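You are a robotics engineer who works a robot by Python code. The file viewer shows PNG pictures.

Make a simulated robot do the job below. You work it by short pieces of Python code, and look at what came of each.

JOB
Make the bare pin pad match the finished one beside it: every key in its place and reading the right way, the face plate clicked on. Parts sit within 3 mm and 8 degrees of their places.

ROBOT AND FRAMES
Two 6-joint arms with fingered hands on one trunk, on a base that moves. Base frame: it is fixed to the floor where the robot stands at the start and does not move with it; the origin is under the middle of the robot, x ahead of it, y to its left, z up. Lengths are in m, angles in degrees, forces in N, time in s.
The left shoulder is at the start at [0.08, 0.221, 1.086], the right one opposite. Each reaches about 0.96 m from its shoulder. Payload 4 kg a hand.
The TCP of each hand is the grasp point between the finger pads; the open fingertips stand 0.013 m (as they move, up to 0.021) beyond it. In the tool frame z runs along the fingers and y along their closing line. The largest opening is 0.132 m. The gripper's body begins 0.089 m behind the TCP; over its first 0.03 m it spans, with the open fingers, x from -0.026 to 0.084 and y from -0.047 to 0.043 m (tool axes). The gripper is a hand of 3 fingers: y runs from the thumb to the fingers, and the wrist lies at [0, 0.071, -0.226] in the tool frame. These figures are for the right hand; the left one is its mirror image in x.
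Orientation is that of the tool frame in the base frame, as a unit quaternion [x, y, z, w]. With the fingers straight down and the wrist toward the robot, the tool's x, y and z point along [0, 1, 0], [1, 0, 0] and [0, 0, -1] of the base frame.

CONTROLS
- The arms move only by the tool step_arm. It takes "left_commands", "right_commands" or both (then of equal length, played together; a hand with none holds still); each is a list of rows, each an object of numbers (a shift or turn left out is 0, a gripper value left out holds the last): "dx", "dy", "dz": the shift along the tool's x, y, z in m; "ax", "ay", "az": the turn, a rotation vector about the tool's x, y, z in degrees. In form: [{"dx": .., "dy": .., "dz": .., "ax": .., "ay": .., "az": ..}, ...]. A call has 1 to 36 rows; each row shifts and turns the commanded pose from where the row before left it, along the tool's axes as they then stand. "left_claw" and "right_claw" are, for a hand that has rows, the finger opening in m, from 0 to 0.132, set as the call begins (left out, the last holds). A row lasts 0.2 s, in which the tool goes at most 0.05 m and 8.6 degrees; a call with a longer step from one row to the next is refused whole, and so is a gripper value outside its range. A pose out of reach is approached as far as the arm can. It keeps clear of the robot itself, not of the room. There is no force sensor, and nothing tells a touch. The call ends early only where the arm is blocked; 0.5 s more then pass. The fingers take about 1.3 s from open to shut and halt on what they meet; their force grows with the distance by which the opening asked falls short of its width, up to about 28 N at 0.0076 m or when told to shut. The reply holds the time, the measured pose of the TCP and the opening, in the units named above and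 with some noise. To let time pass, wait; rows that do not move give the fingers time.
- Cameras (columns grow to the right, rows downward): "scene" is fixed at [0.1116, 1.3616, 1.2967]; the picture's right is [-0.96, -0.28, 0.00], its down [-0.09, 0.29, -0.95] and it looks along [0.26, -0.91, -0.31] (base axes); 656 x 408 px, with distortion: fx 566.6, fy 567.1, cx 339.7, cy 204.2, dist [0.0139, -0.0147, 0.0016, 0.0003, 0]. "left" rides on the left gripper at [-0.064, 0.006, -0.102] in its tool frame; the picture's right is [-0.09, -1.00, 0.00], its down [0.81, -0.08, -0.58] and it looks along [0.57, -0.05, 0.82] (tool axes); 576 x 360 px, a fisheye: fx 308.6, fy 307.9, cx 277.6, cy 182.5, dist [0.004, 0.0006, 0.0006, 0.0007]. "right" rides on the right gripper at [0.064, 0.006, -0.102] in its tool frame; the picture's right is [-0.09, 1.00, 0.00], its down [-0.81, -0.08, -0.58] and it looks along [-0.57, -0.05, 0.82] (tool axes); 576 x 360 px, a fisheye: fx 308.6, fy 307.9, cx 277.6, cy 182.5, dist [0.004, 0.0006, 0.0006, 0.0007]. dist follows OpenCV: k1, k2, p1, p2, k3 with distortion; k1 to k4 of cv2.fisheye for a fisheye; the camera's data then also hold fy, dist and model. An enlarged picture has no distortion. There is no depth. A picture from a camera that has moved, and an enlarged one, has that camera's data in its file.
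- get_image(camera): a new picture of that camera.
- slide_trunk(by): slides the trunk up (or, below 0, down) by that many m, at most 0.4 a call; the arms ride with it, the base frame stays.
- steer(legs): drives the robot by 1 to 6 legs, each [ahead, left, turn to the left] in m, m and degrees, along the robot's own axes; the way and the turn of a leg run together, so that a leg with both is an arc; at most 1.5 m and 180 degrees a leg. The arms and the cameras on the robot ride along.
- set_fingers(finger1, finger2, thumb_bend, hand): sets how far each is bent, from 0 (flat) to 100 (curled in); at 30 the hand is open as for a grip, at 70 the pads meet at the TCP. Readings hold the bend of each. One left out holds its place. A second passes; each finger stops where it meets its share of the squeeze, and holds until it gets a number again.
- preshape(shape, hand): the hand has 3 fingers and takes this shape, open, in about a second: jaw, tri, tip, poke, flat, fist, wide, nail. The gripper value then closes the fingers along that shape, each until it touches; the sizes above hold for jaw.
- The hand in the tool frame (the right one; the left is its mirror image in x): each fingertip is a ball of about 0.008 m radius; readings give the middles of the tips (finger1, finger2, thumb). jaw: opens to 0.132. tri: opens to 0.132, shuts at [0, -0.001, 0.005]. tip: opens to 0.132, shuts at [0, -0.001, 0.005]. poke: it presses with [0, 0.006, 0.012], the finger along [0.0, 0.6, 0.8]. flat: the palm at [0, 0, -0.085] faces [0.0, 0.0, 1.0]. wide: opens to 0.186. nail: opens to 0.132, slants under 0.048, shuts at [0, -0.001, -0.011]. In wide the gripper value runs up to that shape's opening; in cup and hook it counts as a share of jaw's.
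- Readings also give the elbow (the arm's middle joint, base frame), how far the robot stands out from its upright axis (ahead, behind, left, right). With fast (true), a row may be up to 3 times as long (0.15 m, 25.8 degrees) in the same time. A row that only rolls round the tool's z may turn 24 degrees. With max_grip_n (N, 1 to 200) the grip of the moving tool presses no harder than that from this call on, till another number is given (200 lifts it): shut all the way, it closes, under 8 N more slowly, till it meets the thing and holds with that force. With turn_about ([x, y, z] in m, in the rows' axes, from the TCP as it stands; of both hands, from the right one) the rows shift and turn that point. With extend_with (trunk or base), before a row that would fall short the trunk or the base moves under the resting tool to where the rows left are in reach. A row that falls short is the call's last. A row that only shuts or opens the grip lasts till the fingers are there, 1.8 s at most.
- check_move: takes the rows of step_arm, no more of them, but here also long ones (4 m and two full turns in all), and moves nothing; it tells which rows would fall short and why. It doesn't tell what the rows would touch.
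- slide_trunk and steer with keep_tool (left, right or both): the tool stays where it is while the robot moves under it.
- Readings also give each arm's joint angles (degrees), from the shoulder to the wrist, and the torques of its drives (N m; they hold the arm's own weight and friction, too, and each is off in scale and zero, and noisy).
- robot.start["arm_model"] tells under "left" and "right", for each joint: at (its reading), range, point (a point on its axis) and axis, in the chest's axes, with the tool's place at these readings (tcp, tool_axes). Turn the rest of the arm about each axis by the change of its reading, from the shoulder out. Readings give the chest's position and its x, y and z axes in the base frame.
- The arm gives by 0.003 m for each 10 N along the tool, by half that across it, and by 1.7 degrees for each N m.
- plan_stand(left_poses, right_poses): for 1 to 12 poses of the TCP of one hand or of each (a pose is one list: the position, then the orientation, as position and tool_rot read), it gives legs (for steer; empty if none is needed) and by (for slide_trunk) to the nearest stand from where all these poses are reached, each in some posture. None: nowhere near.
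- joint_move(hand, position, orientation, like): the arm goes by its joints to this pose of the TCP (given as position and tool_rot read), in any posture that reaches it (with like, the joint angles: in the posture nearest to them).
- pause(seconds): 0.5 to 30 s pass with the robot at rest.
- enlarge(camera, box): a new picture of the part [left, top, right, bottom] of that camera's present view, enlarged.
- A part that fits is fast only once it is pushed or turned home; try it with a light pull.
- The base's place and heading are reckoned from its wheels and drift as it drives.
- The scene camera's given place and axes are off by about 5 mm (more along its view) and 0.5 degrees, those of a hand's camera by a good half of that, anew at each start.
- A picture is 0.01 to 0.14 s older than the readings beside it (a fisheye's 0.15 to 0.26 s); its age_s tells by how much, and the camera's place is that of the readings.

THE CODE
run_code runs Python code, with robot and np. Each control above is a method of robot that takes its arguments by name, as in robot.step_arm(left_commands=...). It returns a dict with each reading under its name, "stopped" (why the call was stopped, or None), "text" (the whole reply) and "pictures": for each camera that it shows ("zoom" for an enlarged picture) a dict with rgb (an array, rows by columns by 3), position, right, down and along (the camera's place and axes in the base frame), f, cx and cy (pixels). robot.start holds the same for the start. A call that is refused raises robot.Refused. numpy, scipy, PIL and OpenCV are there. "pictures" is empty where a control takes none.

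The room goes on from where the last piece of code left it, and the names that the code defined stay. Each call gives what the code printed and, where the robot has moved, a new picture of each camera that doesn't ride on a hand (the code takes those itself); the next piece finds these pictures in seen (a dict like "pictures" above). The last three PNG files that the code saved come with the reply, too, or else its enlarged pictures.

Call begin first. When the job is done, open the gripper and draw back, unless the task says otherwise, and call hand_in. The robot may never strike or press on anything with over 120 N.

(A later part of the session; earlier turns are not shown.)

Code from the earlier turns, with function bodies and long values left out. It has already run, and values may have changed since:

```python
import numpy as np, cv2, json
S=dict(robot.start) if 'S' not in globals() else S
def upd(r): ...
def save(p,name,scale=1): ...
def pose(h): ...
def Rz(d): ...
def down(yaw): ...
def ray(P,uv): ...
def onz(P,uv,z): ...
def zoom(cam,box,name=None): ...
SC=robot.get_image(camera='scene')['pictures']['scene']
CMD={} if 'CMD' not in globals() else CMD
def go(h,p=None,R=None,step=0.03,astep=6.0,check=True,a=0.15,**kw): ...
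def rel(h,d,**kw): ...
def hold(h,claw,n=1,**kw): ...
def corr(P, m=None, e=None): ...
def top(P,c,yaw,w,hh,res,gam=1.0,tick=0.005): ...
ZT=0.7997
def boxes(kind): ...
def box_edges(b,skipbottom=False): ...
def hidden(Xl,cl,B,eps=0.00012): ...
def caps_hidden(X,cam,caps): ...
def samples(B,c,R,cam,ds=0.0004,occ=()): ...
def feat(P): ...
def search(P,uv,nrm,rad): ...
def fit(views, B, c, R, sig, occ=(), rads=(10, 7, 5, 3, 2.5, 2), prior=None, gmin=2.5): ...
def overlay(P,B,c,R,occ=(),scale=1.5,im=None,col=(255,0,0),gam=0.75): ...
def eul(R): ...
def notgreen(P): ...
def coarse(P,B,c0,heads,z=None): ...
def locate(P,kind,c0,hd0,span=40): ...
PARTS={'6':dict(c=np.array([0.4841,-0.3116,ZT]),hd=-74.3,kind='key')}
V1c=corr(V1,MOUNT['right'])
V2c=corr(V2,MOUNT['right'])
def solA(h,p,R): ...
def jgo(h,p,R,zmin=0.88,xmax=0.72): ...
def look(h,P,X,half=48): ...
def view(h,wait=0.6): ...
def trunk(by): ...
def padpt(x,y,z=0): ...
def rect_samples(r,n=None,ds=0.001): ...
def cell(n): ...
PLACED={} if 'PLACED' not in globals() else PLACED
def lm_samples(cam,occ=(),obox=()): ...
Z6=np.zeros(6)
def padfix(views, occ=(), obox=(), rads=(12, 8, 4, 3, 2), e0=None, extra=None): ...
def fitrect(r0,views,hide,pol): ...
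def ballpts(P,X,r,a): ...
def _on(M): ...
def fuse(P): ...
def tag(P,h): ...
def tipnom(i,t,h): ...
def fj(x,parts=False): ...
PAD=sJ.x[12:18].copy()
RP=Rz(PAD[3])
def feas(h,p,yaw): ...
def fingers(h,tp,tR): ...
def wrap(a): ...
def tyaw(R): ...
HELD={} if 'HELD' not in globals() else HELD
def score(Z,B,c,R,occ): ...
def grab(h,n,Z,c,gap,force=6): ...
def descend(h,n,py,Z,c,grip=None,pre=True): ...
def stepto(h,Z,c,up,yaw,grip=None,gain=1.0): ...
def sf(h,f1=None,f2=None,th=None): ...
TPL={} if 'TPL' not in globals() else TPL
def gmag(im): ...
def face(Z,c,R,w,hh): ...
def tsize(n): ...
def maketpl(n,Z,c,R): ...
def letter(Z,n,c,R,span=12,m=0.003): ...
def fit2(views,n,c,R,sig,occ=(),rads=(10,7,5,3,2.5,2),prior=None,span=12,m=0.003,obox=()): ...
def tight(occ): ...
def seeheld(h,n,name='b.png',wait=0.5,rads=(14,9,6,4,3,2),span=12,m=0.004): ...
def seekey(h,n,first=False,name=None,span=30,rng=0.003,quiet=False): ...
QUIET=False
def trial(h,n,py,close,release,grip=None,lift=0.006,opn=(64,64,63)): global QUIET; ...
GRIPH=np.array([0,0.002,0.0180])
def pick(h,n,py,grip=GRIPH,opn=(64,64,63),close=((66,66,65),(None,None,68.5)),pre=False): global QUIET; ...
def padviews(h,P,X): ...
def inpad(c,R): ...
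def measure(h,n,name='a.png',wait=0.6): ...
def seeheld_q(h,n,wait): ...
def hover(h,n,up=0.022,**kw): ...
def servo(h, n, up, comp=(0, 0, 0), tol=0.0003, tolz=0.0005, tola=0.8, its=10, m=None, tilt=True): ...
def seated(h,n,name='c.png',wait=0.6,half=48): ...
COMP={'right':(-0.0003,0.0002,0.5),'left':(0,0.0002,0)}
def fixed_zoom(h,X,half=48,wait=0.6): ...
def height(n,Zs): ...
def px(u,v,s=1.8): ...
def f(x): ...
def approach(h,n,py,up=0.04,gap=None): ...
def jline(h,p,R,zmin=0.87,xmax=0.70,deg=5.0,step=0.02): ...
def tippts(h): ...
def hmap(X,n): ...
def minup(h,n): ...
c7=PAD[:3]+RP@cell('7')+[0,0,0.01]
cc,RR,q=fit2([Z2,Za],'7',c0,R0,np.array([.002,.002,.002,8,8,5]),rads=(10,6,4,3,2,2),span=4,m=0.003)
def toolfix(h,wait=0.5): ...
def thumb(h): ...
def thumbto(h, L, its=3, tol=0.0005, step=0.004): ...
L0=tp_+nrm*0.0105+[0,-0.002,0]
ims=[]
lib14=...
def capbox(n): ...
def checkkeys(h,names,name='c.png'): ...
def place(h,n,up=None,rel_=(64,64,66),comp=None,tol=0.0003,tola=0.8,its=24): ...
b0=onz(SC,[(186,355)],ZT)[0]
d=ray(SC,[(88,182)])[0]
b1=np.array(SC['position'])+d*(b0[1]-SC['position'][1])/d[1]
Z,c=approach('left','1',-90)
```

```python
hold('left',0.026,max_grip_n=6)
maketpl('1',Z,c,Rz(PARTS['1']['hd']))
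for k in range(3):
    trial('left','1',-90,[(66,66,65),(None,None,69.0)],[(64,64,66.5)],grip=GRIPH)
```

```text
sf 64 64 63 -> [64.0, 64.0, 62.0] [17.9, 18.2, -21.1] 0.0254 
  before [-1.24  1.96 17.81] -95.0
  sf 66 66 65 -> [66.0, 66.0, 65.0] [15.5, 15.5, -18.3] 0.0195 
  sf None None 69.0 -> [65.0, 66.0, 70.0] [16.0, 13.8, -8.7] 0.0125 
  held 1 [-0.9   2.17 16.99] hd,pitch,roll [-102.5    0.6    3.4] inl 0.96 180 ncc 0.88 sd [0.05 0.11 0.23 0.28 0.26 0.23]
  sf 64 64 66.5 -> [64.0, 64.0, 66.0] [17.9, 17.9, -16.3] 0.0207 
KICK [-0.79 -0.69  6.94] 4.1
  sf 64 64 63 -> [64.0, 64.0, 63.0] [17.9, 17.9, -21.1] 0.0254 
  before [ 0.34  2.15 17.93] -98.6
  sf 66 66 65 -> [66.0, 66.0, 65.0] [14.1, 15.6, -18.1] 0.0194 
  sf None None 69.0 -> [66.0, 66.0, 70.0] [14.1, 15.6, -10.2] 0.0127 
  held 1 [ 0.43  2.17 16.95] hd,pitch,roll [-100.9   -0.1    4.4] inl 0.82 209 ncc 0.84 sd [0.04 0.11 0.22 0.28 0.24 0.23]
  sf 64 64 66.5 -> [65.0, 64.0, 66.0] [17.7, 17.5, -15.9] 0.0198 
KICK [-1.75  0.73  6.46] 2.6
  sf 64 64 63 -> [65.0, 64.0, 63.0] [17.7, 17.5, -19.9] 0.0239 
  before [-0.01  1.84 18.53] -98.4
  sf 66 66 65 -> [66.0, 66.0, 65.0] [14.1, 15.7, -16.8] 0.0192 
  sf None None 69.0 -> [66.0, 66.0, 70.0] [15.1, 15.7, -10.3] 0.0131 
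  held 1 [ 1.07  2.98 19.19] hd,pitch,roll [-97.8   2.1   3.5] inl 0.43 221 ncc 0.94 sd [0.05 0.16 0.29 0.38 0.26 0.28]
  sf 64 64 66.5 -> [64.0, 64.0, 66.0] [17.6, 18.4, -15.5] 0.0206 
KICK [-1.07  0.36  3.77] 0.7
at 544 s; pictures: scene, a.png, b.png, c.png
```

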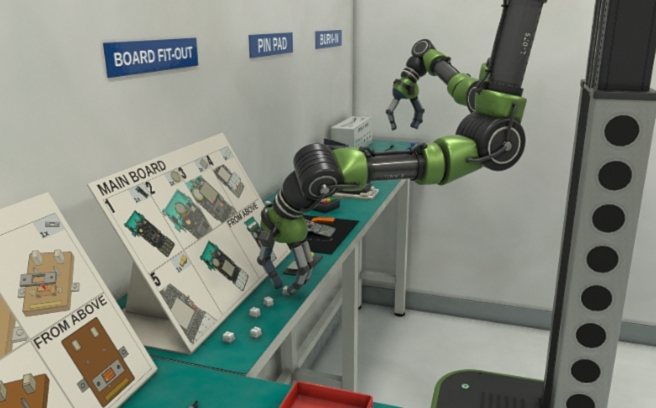

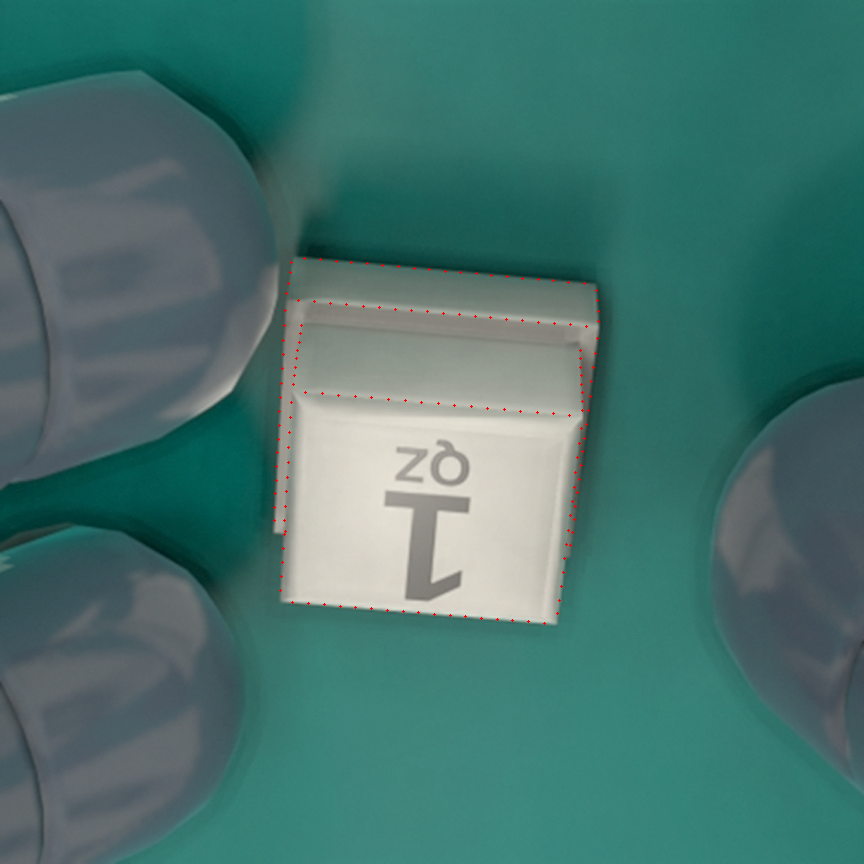

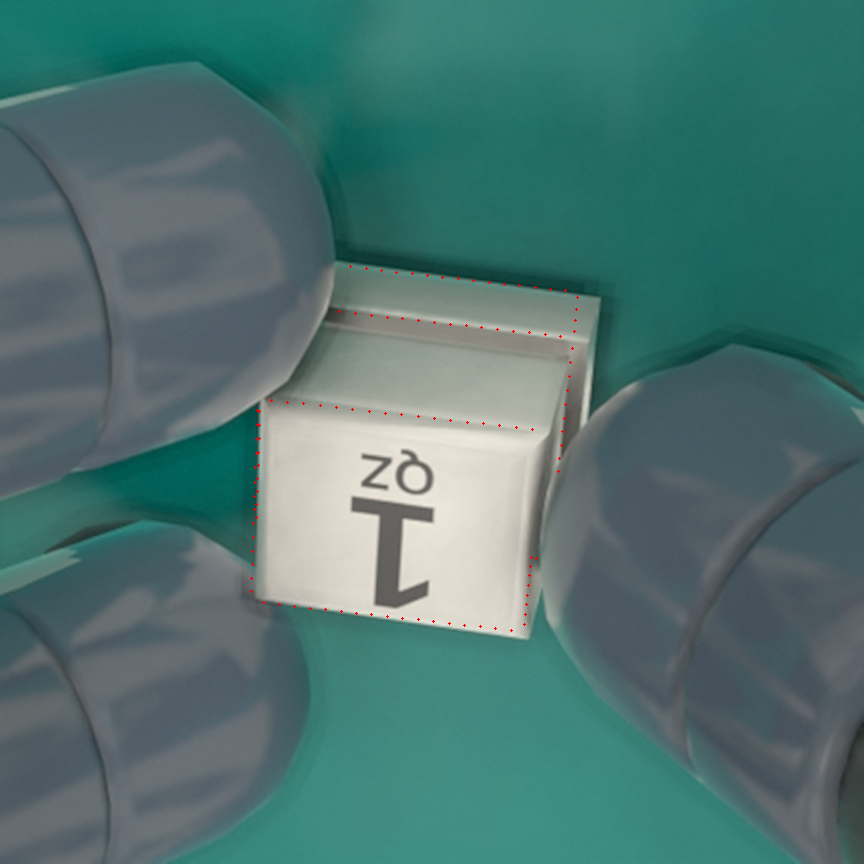

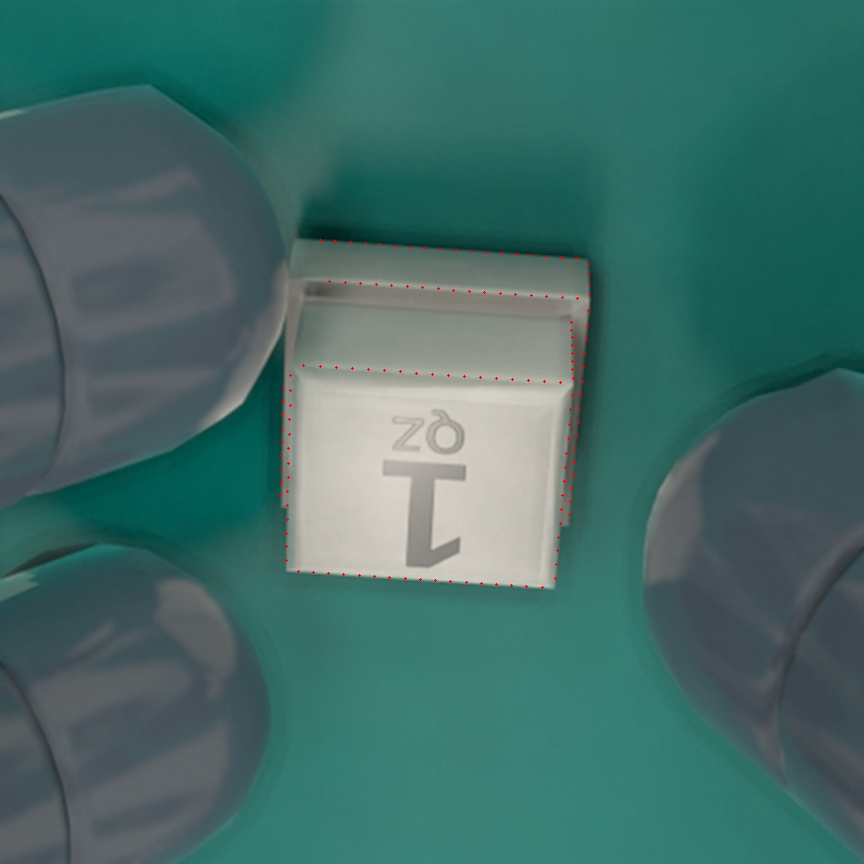

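```python
SP={'1':(0.455,-0.03),'4':(0.492,-0.035),'2':(0.455,-0.078),'3':(0.492,-0.082),'8':(0.465,-0.126)}
for n,sp in SP.items():
    print(n,{y:(None if (q:=solA('left',[sp[0],sp[1],0.815],down(y))) is None or solA('left',[sp[0],sp[1],0.88],down(y)) is None else np.round(q).astype(int).tolist()) for y in (90,-90,-105,-120)}, np.round(solA('right',[sp[0],sp[1],0.87],down(-100))))
im=top(V2c,[0.49,-0.08,ZT],0,0.26,0.2,0.00025,tick=0.01)
im2=top(V1c,[0.49,-0.08,ZT],0,0.26,0.2,0.00025,tick=0.01)
for n,sp in SP.items():
    cv2.circle(im2,(int(520+(-0.08-sp[1])/0.00025),int(400+(0.49-sp[0])/0.00025)),30,(255,0,0),2)
save(im2,'a.png')
```

```text
1 {90: [-26, 5, 0, 84, 37, -74, 110], -90: None, -105: [-42, 16, 0, 71, -36, -104, -67], -120: [-43, 13, 0, 75, -39, -96, -79]} [-19.   0.   0. 100.  35. -80. 119.]
4 {90: [-24, 11, 0, 77, 38, -73, 108], -90: None, -105: [-39, 21, 0, 62, -37, -101, -67], -120: [-40, 18, 0, 67, -39, -93, -79]} [-16.   5.   0.  94.  36. -81. 116.]
2 {90: [-31, 9, 0, 80, 36, -70, 114], -90: None, -105: [-46, 22, 0, 62, -35, -104, -62], -120: [-47, 19, 0, 67, -38, -97, -74]} [-12.  -2.   0. 102.  37. -84. 113.]
3 {90: [-29, 15, 0, 72, 37, -69, 111], -90: None, -105: [-43, 28, 0, 52, -35, -100, -62], -120: [-44, 24, 0, 58, -39, -93, -74]} [-10.   4.   0.  96.  37. -85. 111.]
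8 {90: [-36, 15, 0, 72, 35, -65, 117], -90: None, -105: [-49, 31, 0, 47, -33, -101, -56], -120: [-49, 27, 0, 54, -37, -95, -69]} [ -4.  -1.   0. 101.  39. -89. 107.]
at 544 s; pictures: a.png
```

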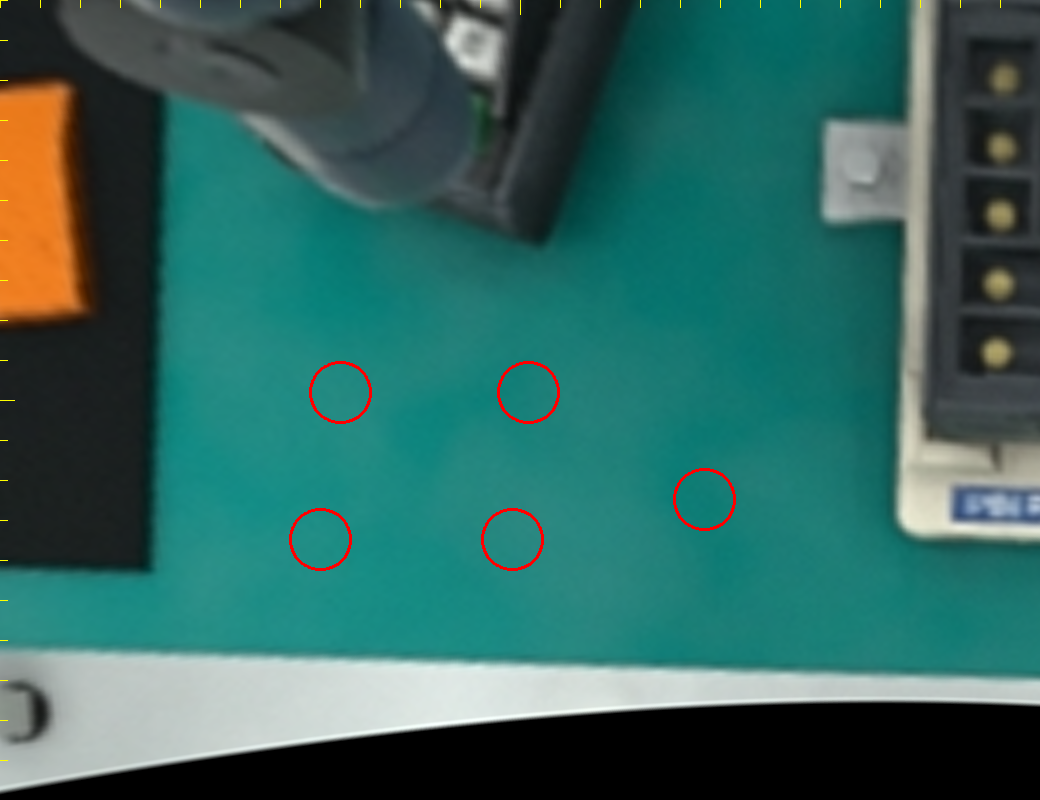

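```python
SP={'1':(0.452,-0.03),'4':(0.490,-0.03),'2':(0.452,-0.078),'3':(0.489,-0.085),'8':(0.465,-0.127)}
lib15=r'''
def pick(h,n,py,grip=GRIPH,opn=(64,64,63),pre=False,fing=66,thumbs=(68,68.8,69.5,70.2),dist=0.0279):
    global QUIET
    QUIET=True
    try:
        sf(h,*opn); Z,c,loc,q=seekey(h,n,True); assert q['inl']>0.5
        Z,c=descend(h,n,py,Z,c,grip,pre=pre)
    finally: QUIET=False
    maketpl(n,Z,c,Rz(PARTS[n]['hd']))
    HELD[h]=(Z['tR'].T@(c-Z['tp']),Z['tR'].T@Rz(PARTS[n]['hd'])); l0=HELD[h][0]; print('  before',np.round(l0*1e3,2),round(PARTS[n]['hd'],1))
    sf(h,fing,fing,fing-0.5)
    for t in thumbs:
        sf(h,th=t); T_=np.array(S[h+'_fingertips'])
        if T_[:2,1].mean()-T_[2,1]<dist: break
    rel(h,[0,0,0.005],step=0.002)
    P,Zh,c1,R1,q=seeheld(h,n,'b.png')
    assert q['inl']>0.4 and q['ncc']>0.6 and abs(HELD[h][0][2]-l0[2])<0.002,'not held?'
def setdown(h,n,sp,yaw,opn=(64,64,64)):
    R=down(yaw); cl,Rl=HELD[h]; go(h,np.r_[sp,ZT+0.02]-R@cl,R,step=0.015)
    P,Z,c,Rk,q=seeheld(h,n); assert q['ncc']>0.6
    go(h,CMD[h][0]+np.r_[sp,ZT+0.005]-c,step=0.006,a=0,check=False); P,Z,c,Rk,q=seeheld_q(h,n,0.5)
    rel(h,[0,0,ZT+0.0018-c[2]],step=0.002); P,Z,c,Rk,q=seeheld_q(h,n,0.5)
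    PARTS[n].update(c=np.r_[c[:2],ZT],hd=eul(Rk)[0]); sf(h,*opn)
    rel(h,[0,0,0.015],step=0.005); Z,c,loc,q=seekey(h,n,True,'c.png'); assert q['inl']>0.55
    go(h,np.r_[CMD[h][0][:2],0.89],step=0.02)
'''
open('lib15.py','w').write(lib15); exec(lib15)
pick('left','1',-90,grip=np.array([0,0.002,0.0163]),dist=0.0272)
rel('left',[0,0,0.07],step=0.015)
go('left',[0.47,0.12,0.90],down(115),step=0.025)
jline('left',[0.455,0.0,0.89],down(-108))
setdown('left','1',SP['1'],-108)
```

```text
sf 64 64 63 -> [64.0, 64.0, 64.0] [17.6, 18.4, -21.1] 0.0253 
  before [-0.07  1.45 16.39] -97.1
  sf 66 66 65.5 -> [66.0, 66.0, 65.0] [14.6, 15.5, -17.9] 0.0194 
  sf None None 68 -> [66.0, 66.0, 69.0] [14.6, 15.5, -11.7] 0.0148 
  held 1 [-0.25  2.77 16.25] hd,pitch,roll [-98.5   1.1   0.9] inl 0.93 195 ncc 0.98 sd [0.04 0.11 0.21 0.28 0.23 0.22]
jline 50 [ -39.   11.    0.   89.  -40. -112.  -80.] lo [ 0.455  -0.0077  0.8859] hi [0.5722 0.1373 0.9108]
  held 1 [-1.58  2.49 15.9 ] hd,pitch,roll [-18.4   8.2   4. ] inl 0.64 197 ncc 0.95 sd [0.12 0.05 0.27 0.24 0.35 0.22]
  sf 64 64 64 -> [64.0, 64.0, 64.0] [17.6, 18.1, -18.9] 0.0232 
  1 at [ 0.4533 -0.0322  0.7997] hd -19.0 in tool [-0.12  2.55 32.58] rel yaw -88.9 inl 0.79 279
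at 578 s; pictures: scene, a.png, b.png, c.png
```

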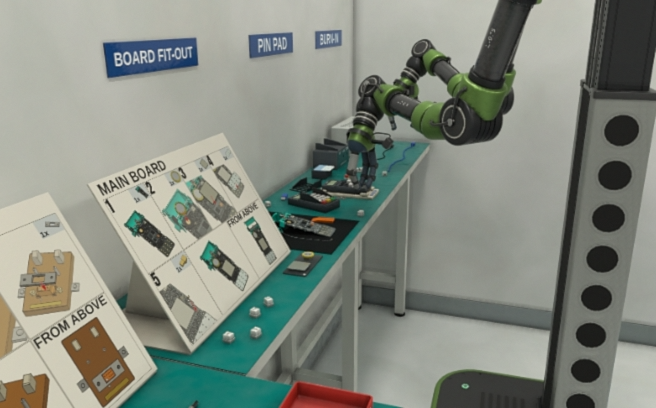

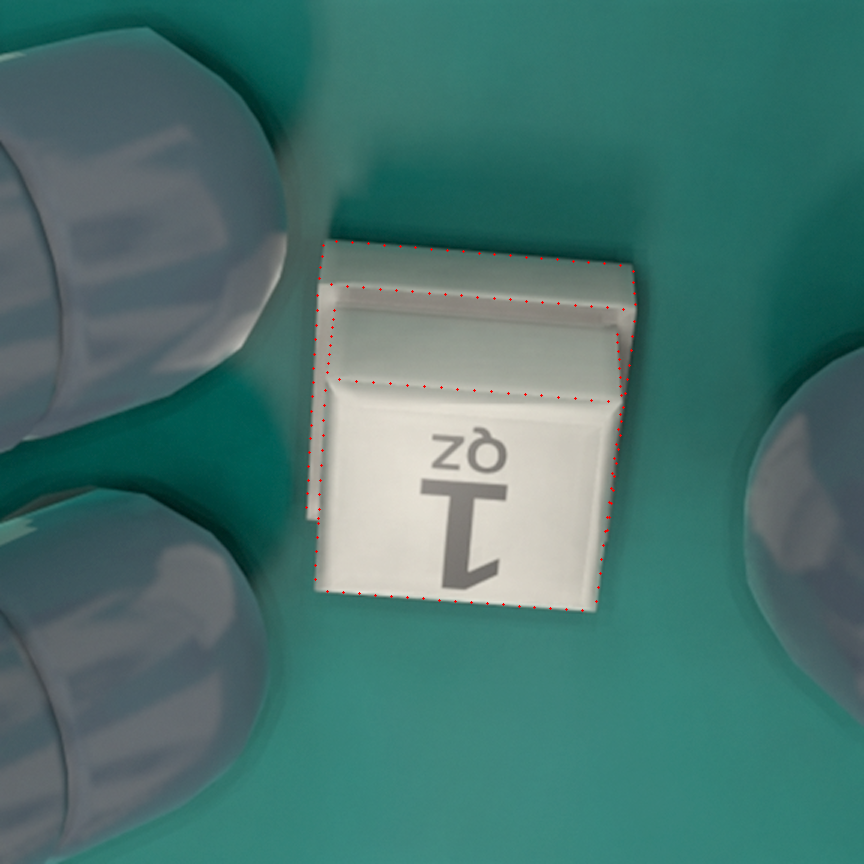

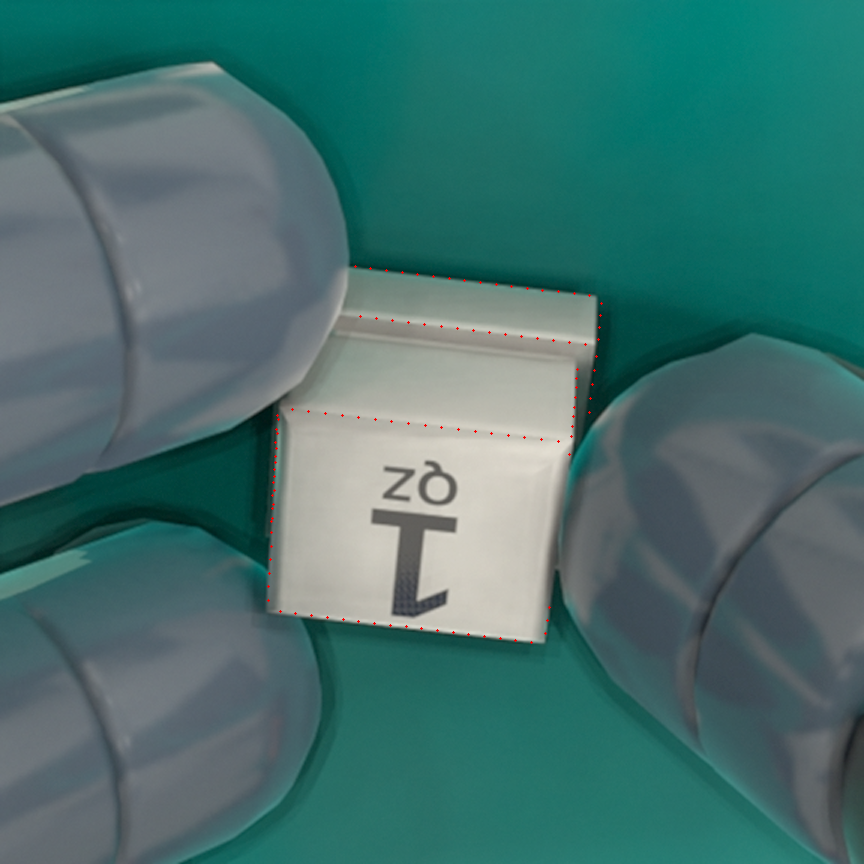

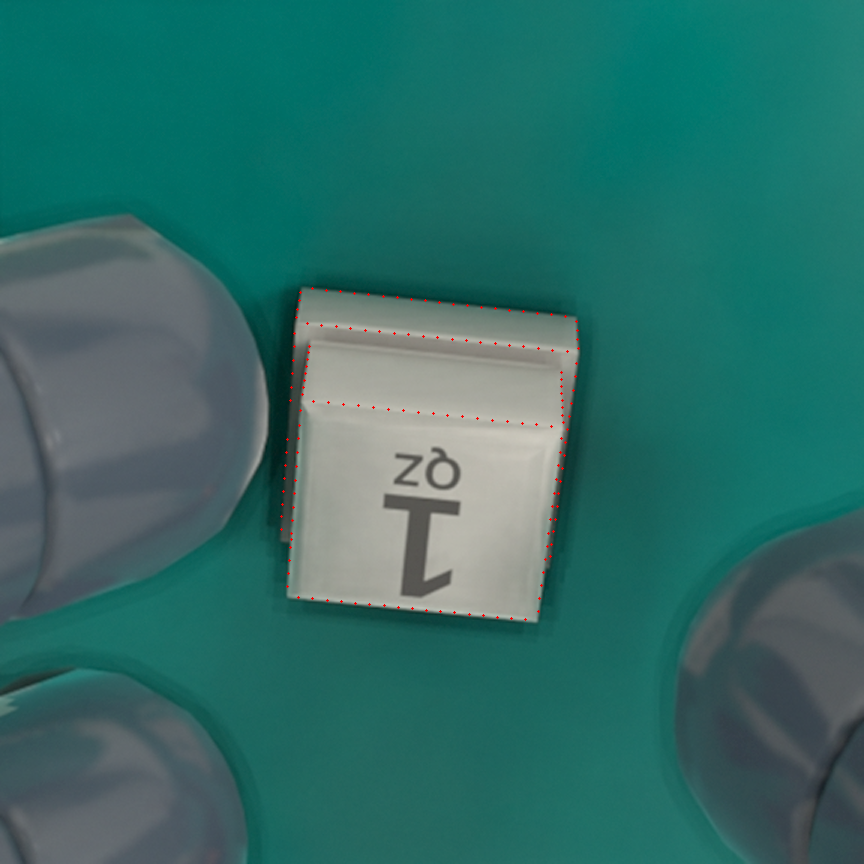

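```python
import io,contextlib
def ferry(n,py,yaw,via):
    h='left'; v=PARTS[n]; yw=wrap(v['hd']+py)
    for p,y in via: go(h,p,down(y),step=0.035)
    go(h,[min(v['c'][0],0.48),v['c'][1],0.885],down(yw),step=0.035,left_claw=0.026)
    Z,c=approach(h,n,py)
    pick(h,n,py,grip=np.array([0,0.002,0.0163]),dist=0.0268)
    rel(h,[0,0,0.03],step=0.01); go(h,[0.465,v['c'][1],0.885],step=0.02)
    plus=S['left_joint angles'][6]>0
    go(h,[0.47,0.12,0.90],down(115 if plus else -105),step=0.025)
    if plus!=(yaw>0): jline(h,[0.46,0.0,0.89],down(yaw))
    go(h,np.r_[SP[n],0.88],down(yaw),step=0.025)
    setdown(h,n,SP[n],yaw)
ferry('8',90,90,[([0.45,0.15,0.90],-105)])
```

```text
8 at [0.4734 0.6025 0.799 ] hd 166.0 in tool [-0.3  -0.96 56.49] rel yaw 89.9 inl 0.91 279
  8 at [0.4734 0.6041 0.7996] hd 166.0 in tool [ 0.11 -0.19 32.82] rel yaw 89.9 inl 0.91 279
  8 at [0.4726 0.6029 0.7987] hd 166.0 in tool [-0.48  2.97 21.32] rel yaw 89.8 inl 0.98 278
  sf 64 64 63 -> [64.0, 64.0, 62.0] [18.0, 18.1, -20.8] 0.0255 
  before [ 0.03  2.01 16.7 ] 166.1
  sf 66 66 65.5 -> [66.0, 66.0, 65.0] [15.1, 14.8, -16.6] 0.0192 
  sf None None 68 -> [66.0, 66.0, 67.0] [15.1, 14.8, -12.9] 0.0151 
  sf None None 68.8 -> [66.0, 66.0, 67.0] [15.1, 14.8, -12.9] 0.0151 
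  sf None None 69.5 -> [66.0, 66.0, 70.0] [15.1, 14.8, -9.8] 0.0127 
  held 8 [ 0.12  2.06 16.02] hd,pitch,roll [162.4  -1.   -4.7] inl 0.93 191 ncc 0.98 sd [0.11 0.06 0.21 0.27 0.28 0.22]
jline 46 [-22.   4.   0.  98.  37. -86. 114.] lo [0.46  0.    0.887] hi [0.5713 0.12   0.9149]
  held 8 [ 0.61  2.44 16.04] hd,pitch,roll [-2.6 -1.3 -4.7] inl 0.9 167 ncc 0.97 sd [0.12 0.04 0.22 0.25 0.3  0.23]
  sf 64 64 64 -> [64.0, 64.0, 64.0] [17.2, 18.0, -18.4] 0.0217 
  8 at [ 0.463  -0.1263  0.7989] hd -2.5 in tool [ 0.44  2.26 29.92] rel yaw 92.4 inl 0.78 279
at 625 s; pictures: scene, a.png, b.png, c.png
```

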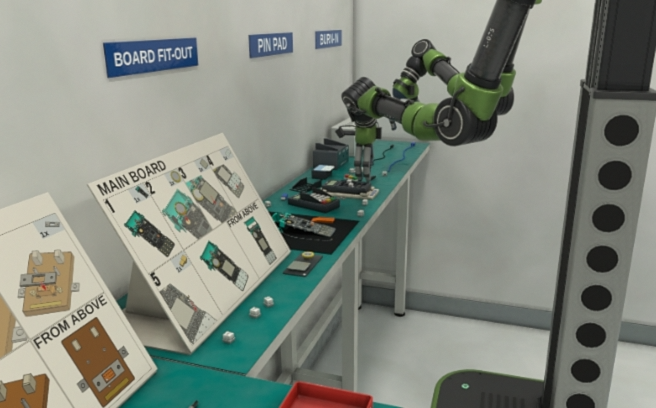

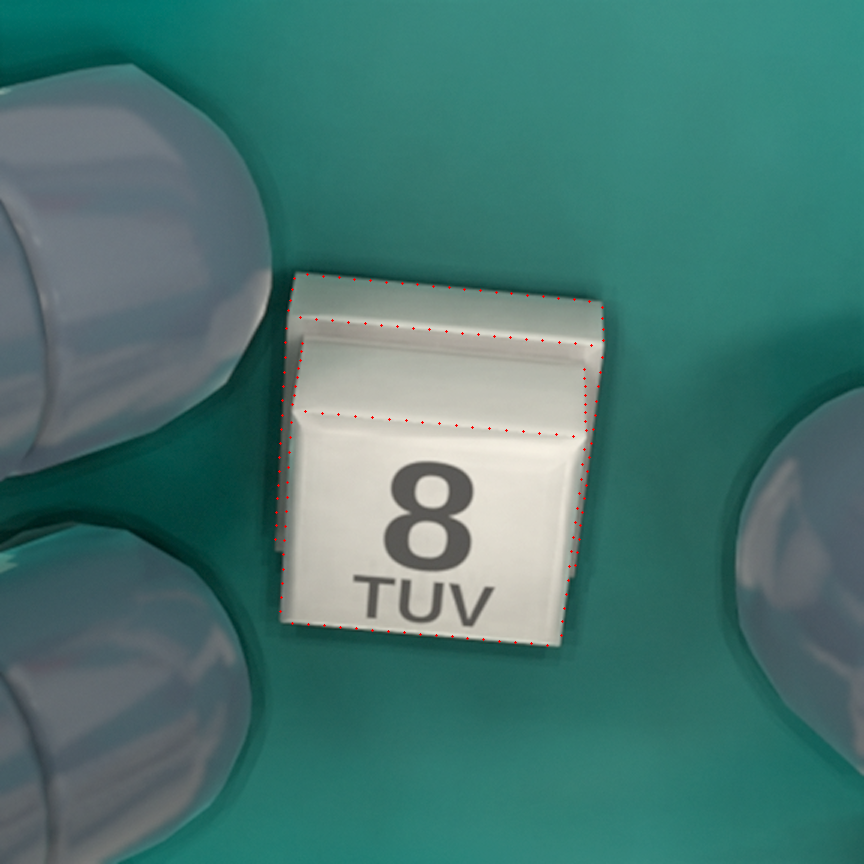

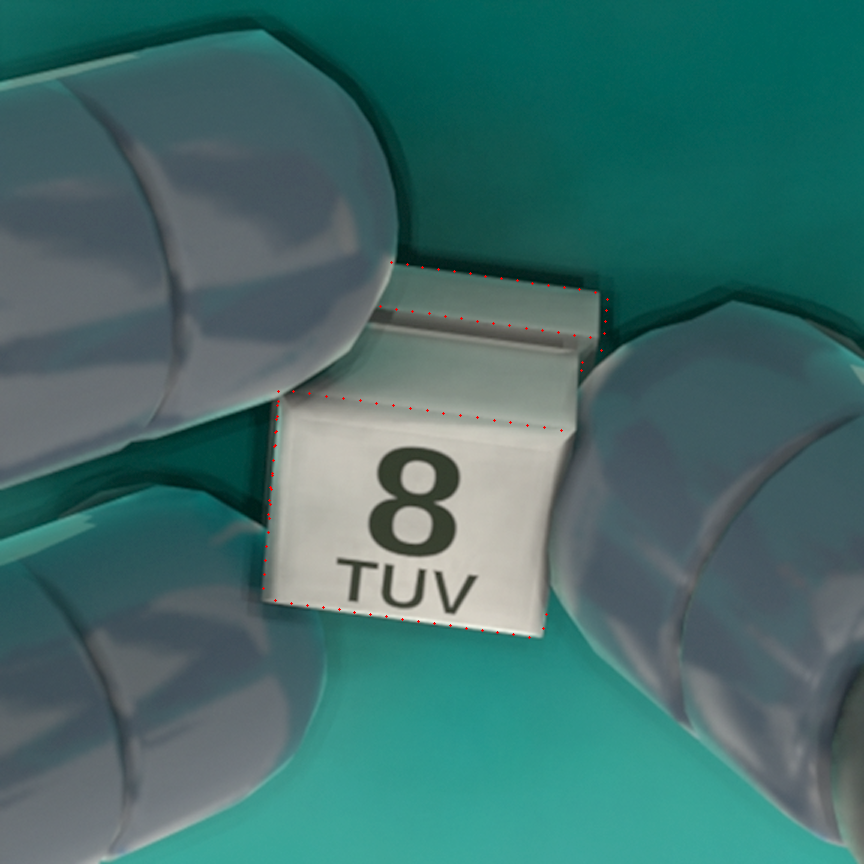

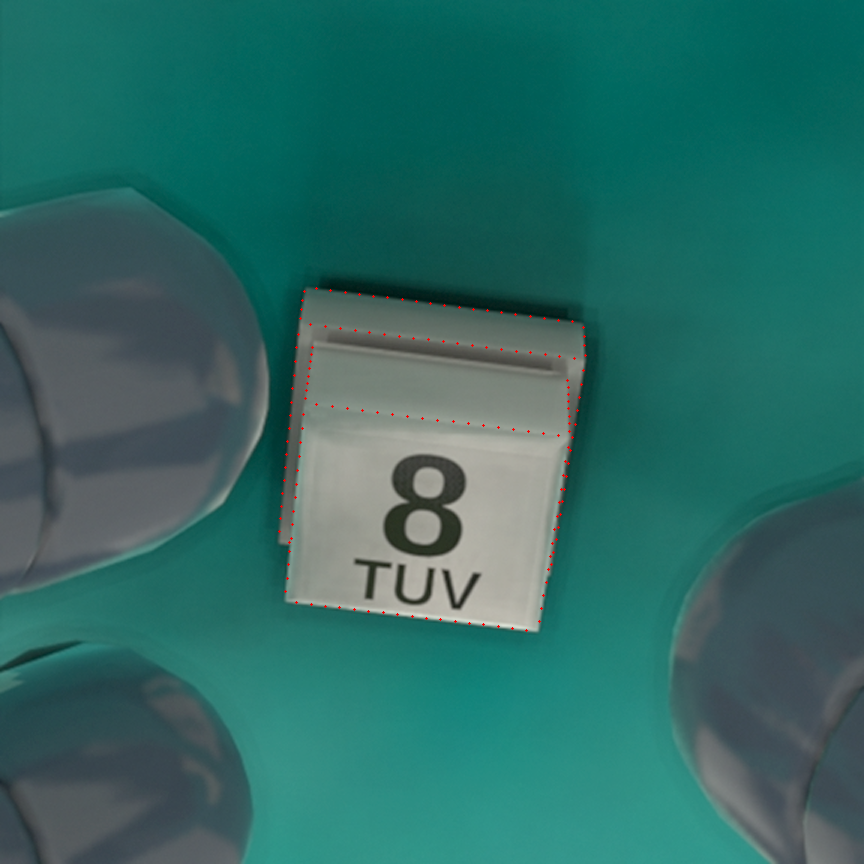

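```python
def quietly(f,*a,**k):
    b=io.StringIO()
    try:
        with contextlib.redirect_stdout(b): r=f(*a,**k)
    except Exception: print(b.getvalue()); raise
    print('\n'.join(l for l in b.getvalue().splitlines() if not l.startswith('  sf'))); return r
quietly(ferry,'2',90,90,[([0.45,0.15,0.90],120)])
quietly(ferry,'3',90,90,[([0.45,0.15,0.90],120)])
save(np.zeros((8,8,3)),'a.png'); save(np.zeros((8,8,3)),'b.png')
```

```text
2 at [0.5021 0.5408 0.7984] hd 75.4 in tool [-3.54  1.75 58.57] rel yaw 89.9 inl 0.91 279
  2 at [0.5017 0.5411 0.7984] hd 75.4 in tool [ 0.71  0.15 32.39] rel yaw 89.9 inl 0.9 279
  2 at [0.502  0.5406 0.7992] hd 75.4 in tool [ 0.3   2.11 21.63] rel yaw 89.8 inl 0.91 279
  before [-0.37  1.83 16.26] 75.4
  held 2 [-0.43  3.2  16.34] hd,pitch,roll [71.3 -2.7  1.5] inl 0.91 189 ncc 0.87 sd [0.04 0.11 0.22 0.29 0.21 0.2 ]
  held 2 [-0.08  2.32 15.99] hd,pitch,roll [-5.2 -2.7 -1.6] inl 0.94 184 ncc 0.85 sd [0.11 0.06 0.21 0.3  0.3  0.25]
  2 at [ 0.4503 -0.0775  0.7994] hd -2.7 in tool [ 0.58  2.33 31.48] rel yaw 92.6 inl 0.82 279
  3 at [0.5095 0.6267 0.798 ] hd 81.2 in tool [-3.37  1.46 55.89] rel yaw 89.8 inl 0.83 279
  3 at [0.509  0.627  0.7991] hd 81.1 in tool [ 0.25  1.08 34.86] rel yaw 90.3 inl 0.89 279
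  3 at [0.5092 0.6269 0.799 ] hd 81.2 in tool [ 0.51  2.8  21.67] rel yaw 89.7 inl 0.93 279
  sf 64 64 63 -> [64.0, 64.0, 63.0] [17.5, 18.6, -21.1] 0.0256 
  before [ 0.06  1.9  16.38] 81.1
  sf 66 66 65.5 -> [66.0, 66.0, 65.0] [15.2, 15.4, -18.0] 0.0194 
  sf None None 68 -> [66.0, 66.0, 68.0] [15.2, 15.4, -13.1] 0.0152 
  sf None None 68.8 -> [66.0, 66.0, 68.0] [15.2, 15.4, -13.1] 0.0151 
  sf None None 69.5 -> [66.0, 66.0, 68.0] [14.5, 15.4, -10.6] 0.0128 
  held 3 [ 0.39  3.44 16.04] hd,pitch,roll [81.3 -0.2 -2.1] inl 0.83 197 ncc 0.72 sd [0.05 0.12 0.23 0.3  0.25 0.24]
  held 3 [ 4.2   6.64 15.62] hd,pitch,roll [11.3 -4.5 -4.7] inl 0.04 222 ncc 0.43 sd [0.67 0.89 0.91 3.99 2.85 3.78]

Traceback (most recent call last):
  File "code74", line 9, in <module>
    quietly(ferry,'3',90,90,[([0.45,0.15,0.90],120)])
    ~~~~~~~^^^^^^^^^^^^^^^^^^^^^^^^^^^^^^^^^^^^^^^^^^
  File "code74", line 5, in quietly
    with contextlib.redirect_stdout(b): r=f(*a,**k)
                                          ~^^^^^^^^
  File "code73", line 14, in ferry
    setdown(h,n,SP[n],yaw)
    ~~~~~~~^^^^^^^^^^^^^^^
AssertionError
at 703 s; pictures: scene, c.png, a.png, b.png
```

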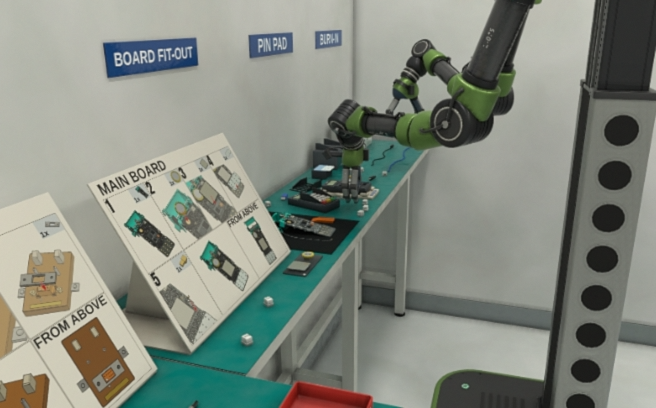

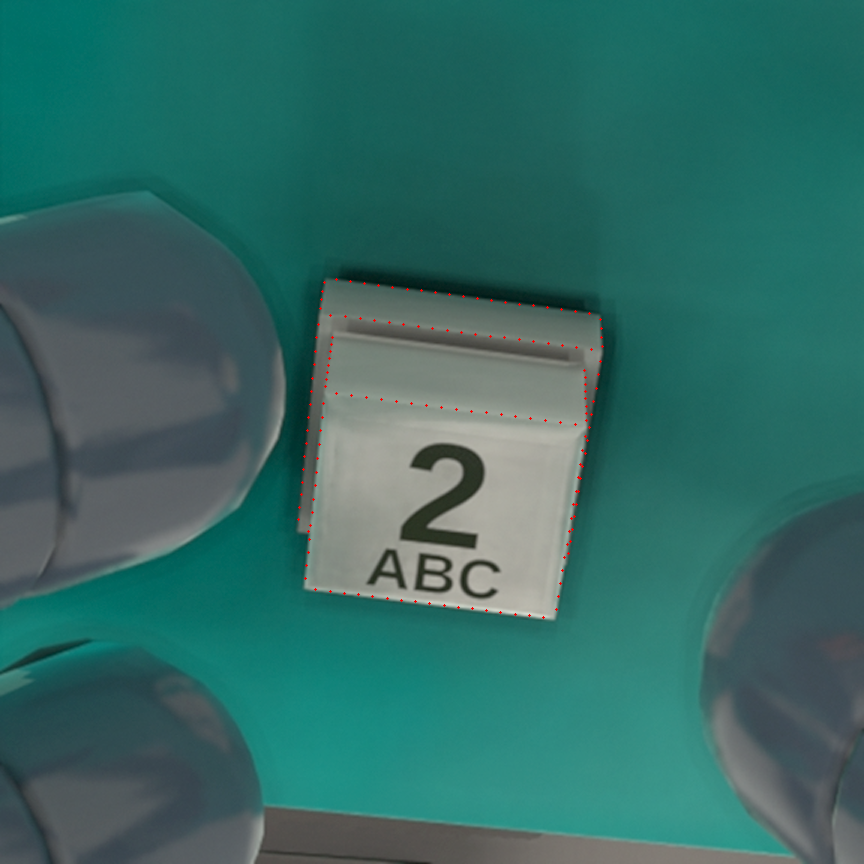

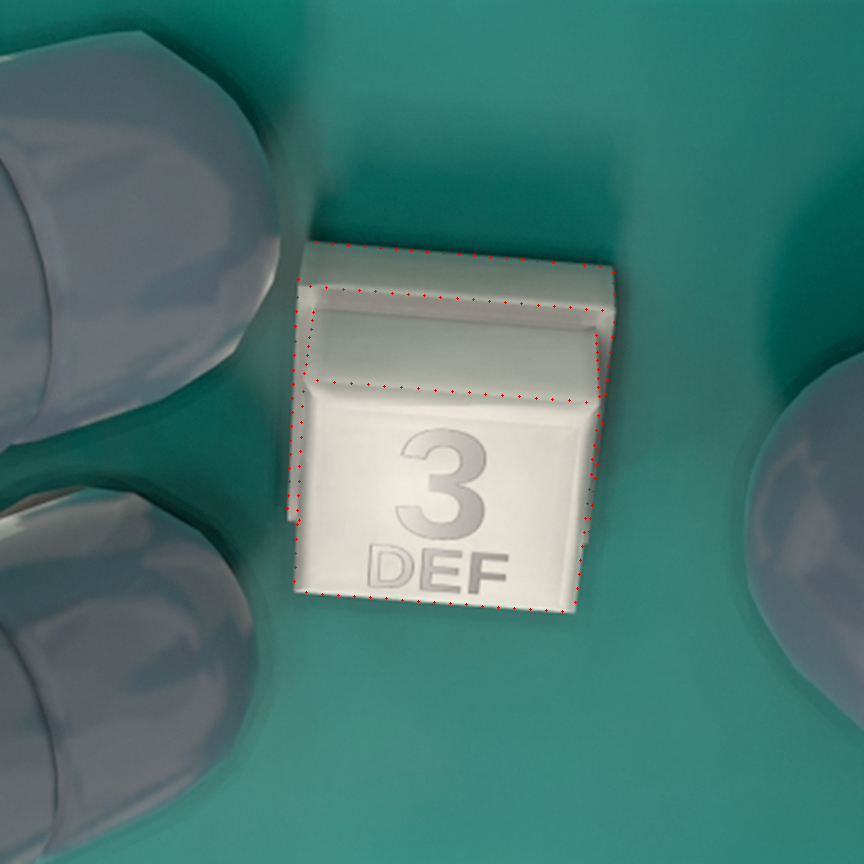

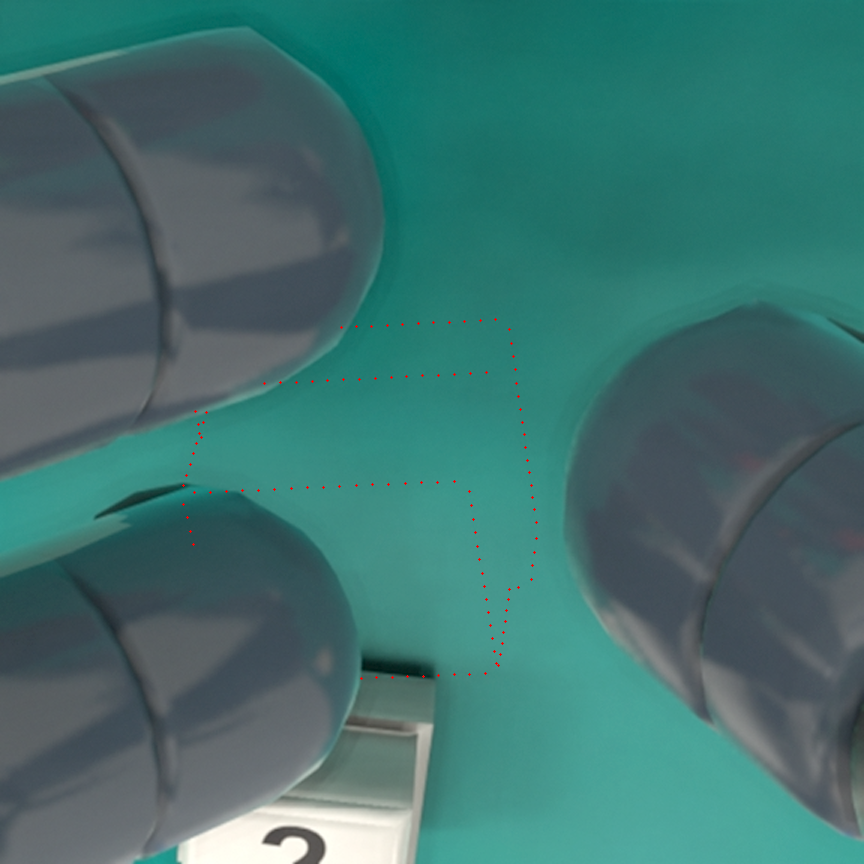

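```python
print(S['left_fingertips'],S['left_bend'])
go('left',[0.487,-0.085,0.89],step=0.02); go('left',[0.45,0.15,0.90],down(120),step=0.035)
c0=onz(SC,[(247,339)],ZT+0.006)[0]; print(c0)
go('left',[0.46,0.62,0.89],down(170),step=0.035,left_claw=0.06)
P=view('left'); save(P,'l.png',2)
Z=look('left',P,c0,60); save(Z,'a.png',1.5)
zoom('scene',[215,315,280,360],'b.png')
```

```text
[[-0.0119, 0.0152, 0.0053], [0.0116, 0.0141, 0.0042], [-0.0006, -0.0103, 0.0039]] [66.0, 66.0, 69.0]
[0.4835 0.6211 0.8044]
at 710 s; pictures: scene, l.png, a.png, b.png
```

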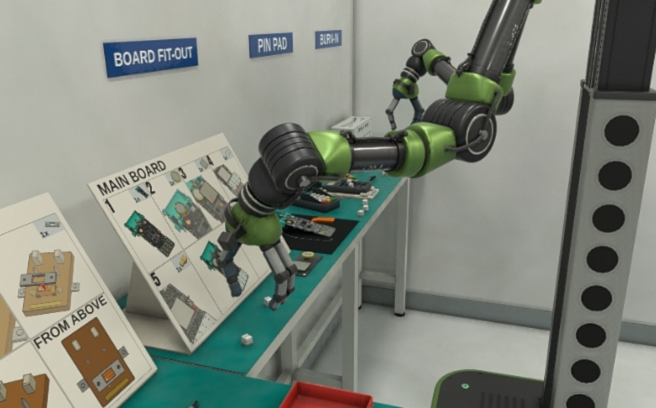

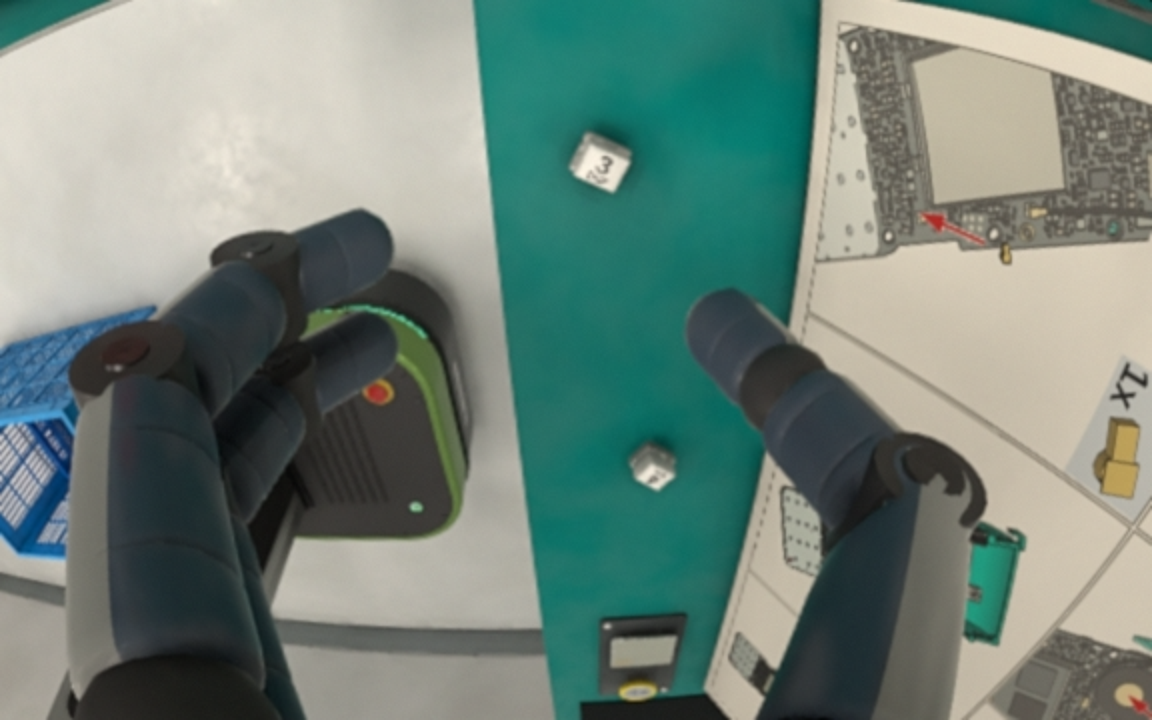

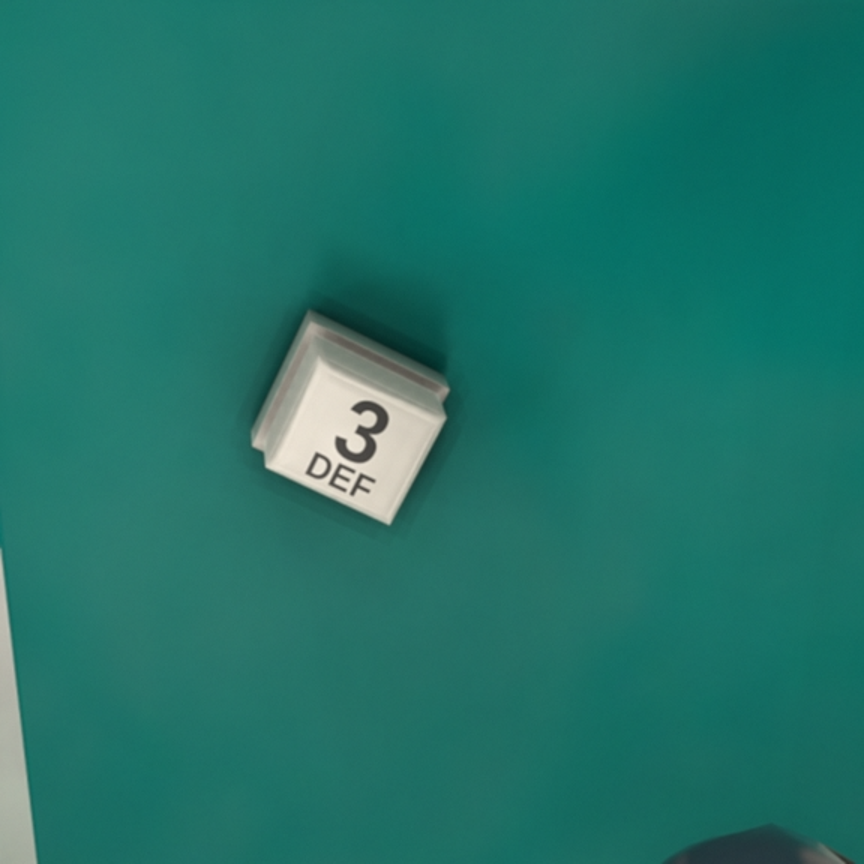

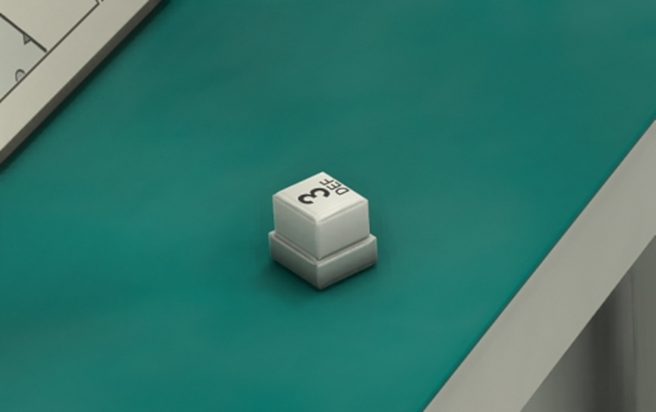

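```python
c,R,q=locate(Z,'key',onz(Z,[(355/1.5,420/1.5)],ZT+0.006)[0],55); print(c,eul(R),q); PARTS['3'].update(c=c,hd=eul(R)[0]); TPL.pop('3')
def chk(h,n):
    P,Z,c,R,q=seeheld(h,n); assert q['ncc']>0.6 and q['inl']>0.4,'lost?'
def ferry(n,py,yaw,via):
    h='left'; v=PARTS[n]; yw=wrap(v['hd']+py)
    for p,y in via: go(h,p,down(y),step=0.035)
    go(h,[min(v['c'][0],0.48),v['c'][1],0.885],down(yw),step=0.035,left_claw=0.026)
    Z,c=approach(h,n,py)
    pick(h,n,py,grip=np.array([0,0.002,0.0160]),thumbs=(68,69.3,70.3,71.2),dist=0.0246)
    rel(h,[0,0,0.012],step=0.004); chk(h,n)
    go(h,[0.485,v['c'][1],0.86],step=0.008); chk(h,n)
    plus=S['left_joint angles'][6]>0
    go(h,[0.48,0.12,0.865],down(115 if plus else -105),step=0.015); chk(h,n)
    if plus!=(yaw>0):
        go(h,[0.48,0.11,0.885],step=0.01); jline(h,[0.47,0.0,0.88],down(yaw)); chk(h,n)
    go(h,np.r_[SP[n],0.86],down(yaw),step=0.015)
    setdown(h,n,SP[n],yaw)
ferry('3',90,90,[])
```

```text
[0.4779 0.6266 0.7984] [60.8461 -0.      0.    ] (np.float64(0.98), 0.68)
  3 at [0.4772 0.6264 0.7995] hd 60.7 in tool [-0.03  4.07 55.02] rel yaw 90.0 inl 0.95 280
  3 at [0.4761 0.6272 0.7987] hd 60.9 in tool [-0.    2.31 34.3 ] rel yaw 89.9 inl 0.96 279
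  3 at [0.4767 0.6264 0.7995] hd 60.7 in tool [ 1.23  1.33 22.65] rel yaw 90.0 inl 0.86 279
  sf 64 64 63 -> [64.0, 64.0, 63.0] [18.1, 17.6, -19.9] 0.0249 
  before [-0.22  1.76 16.14] 60.8
  sf 66 66 65.5 -> [66.0, 66.0, 64.0] [14.4, 14.3, -17.3] 0.019 
  sf None None 68 -> [66.0, 66.0, 68.0] [14.4, 14.3, -13.3] 0.0149 
  sf None None 69.3 -> [65.0, 66.0, 69.0] [15.4, 14.3, -10.2] 0.0129 
  sf None None 70.3 -> [65.0, 66.0, 70.0] [16.8, 14.3, -7.4] 0.0125 
  held 3 [ 0.17  3.52 15.97] hd,pitch,roll [56.  -0.5 -2.8] inl 0.97 164 ncc 0.94 sd [0.07 0.1  0.21 0.28 0.25 0.22]
  held 3 [ 0.31  3.51 16.19] hd,pitch,roll [56.  -0.5 -3. ] inl 0.97 163 ncc 0.94 sd [0.07 0.1  0.22 0.29 0.27 0.23]
  held 3 [ 0.31  3.5  16.17] hd,pitch,roll [56.2 -0.4 -3.1] inl 0.95 162 ncc 0.94 sd [0.08 0.1  0.22 0.29 0.27 0.23]
  held 3 [ 0.37  3.17 16.13] hd,pitch,roll [20.8 -0.1 -4.9] inl 0.86 162 ncc 0.92 sd [0.13 0.08 0.26 0.35 0.32 0.26]
  held 3 [ 0.44  3.18 16.21] hd,pitch,roll [-4.2 -0.4 -4.4] inl 0.84 161 ncc 0.91 sd [0.13 0.07 0.27 0.34 0.32 0.26]
  sf 64 64 64 -> [64.0, 64.0, 65.0] [18.4, 17.4, -18.0] 0.0226 
  3 at [ 0.4882 -0.0853  0.7993] hd -0.4 in tool [ 1.17  3.39 33.33] rel yaw 90.3 inl 0.83 278
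at 750 s; pictures: scene, a.png, b.png, c.png
```

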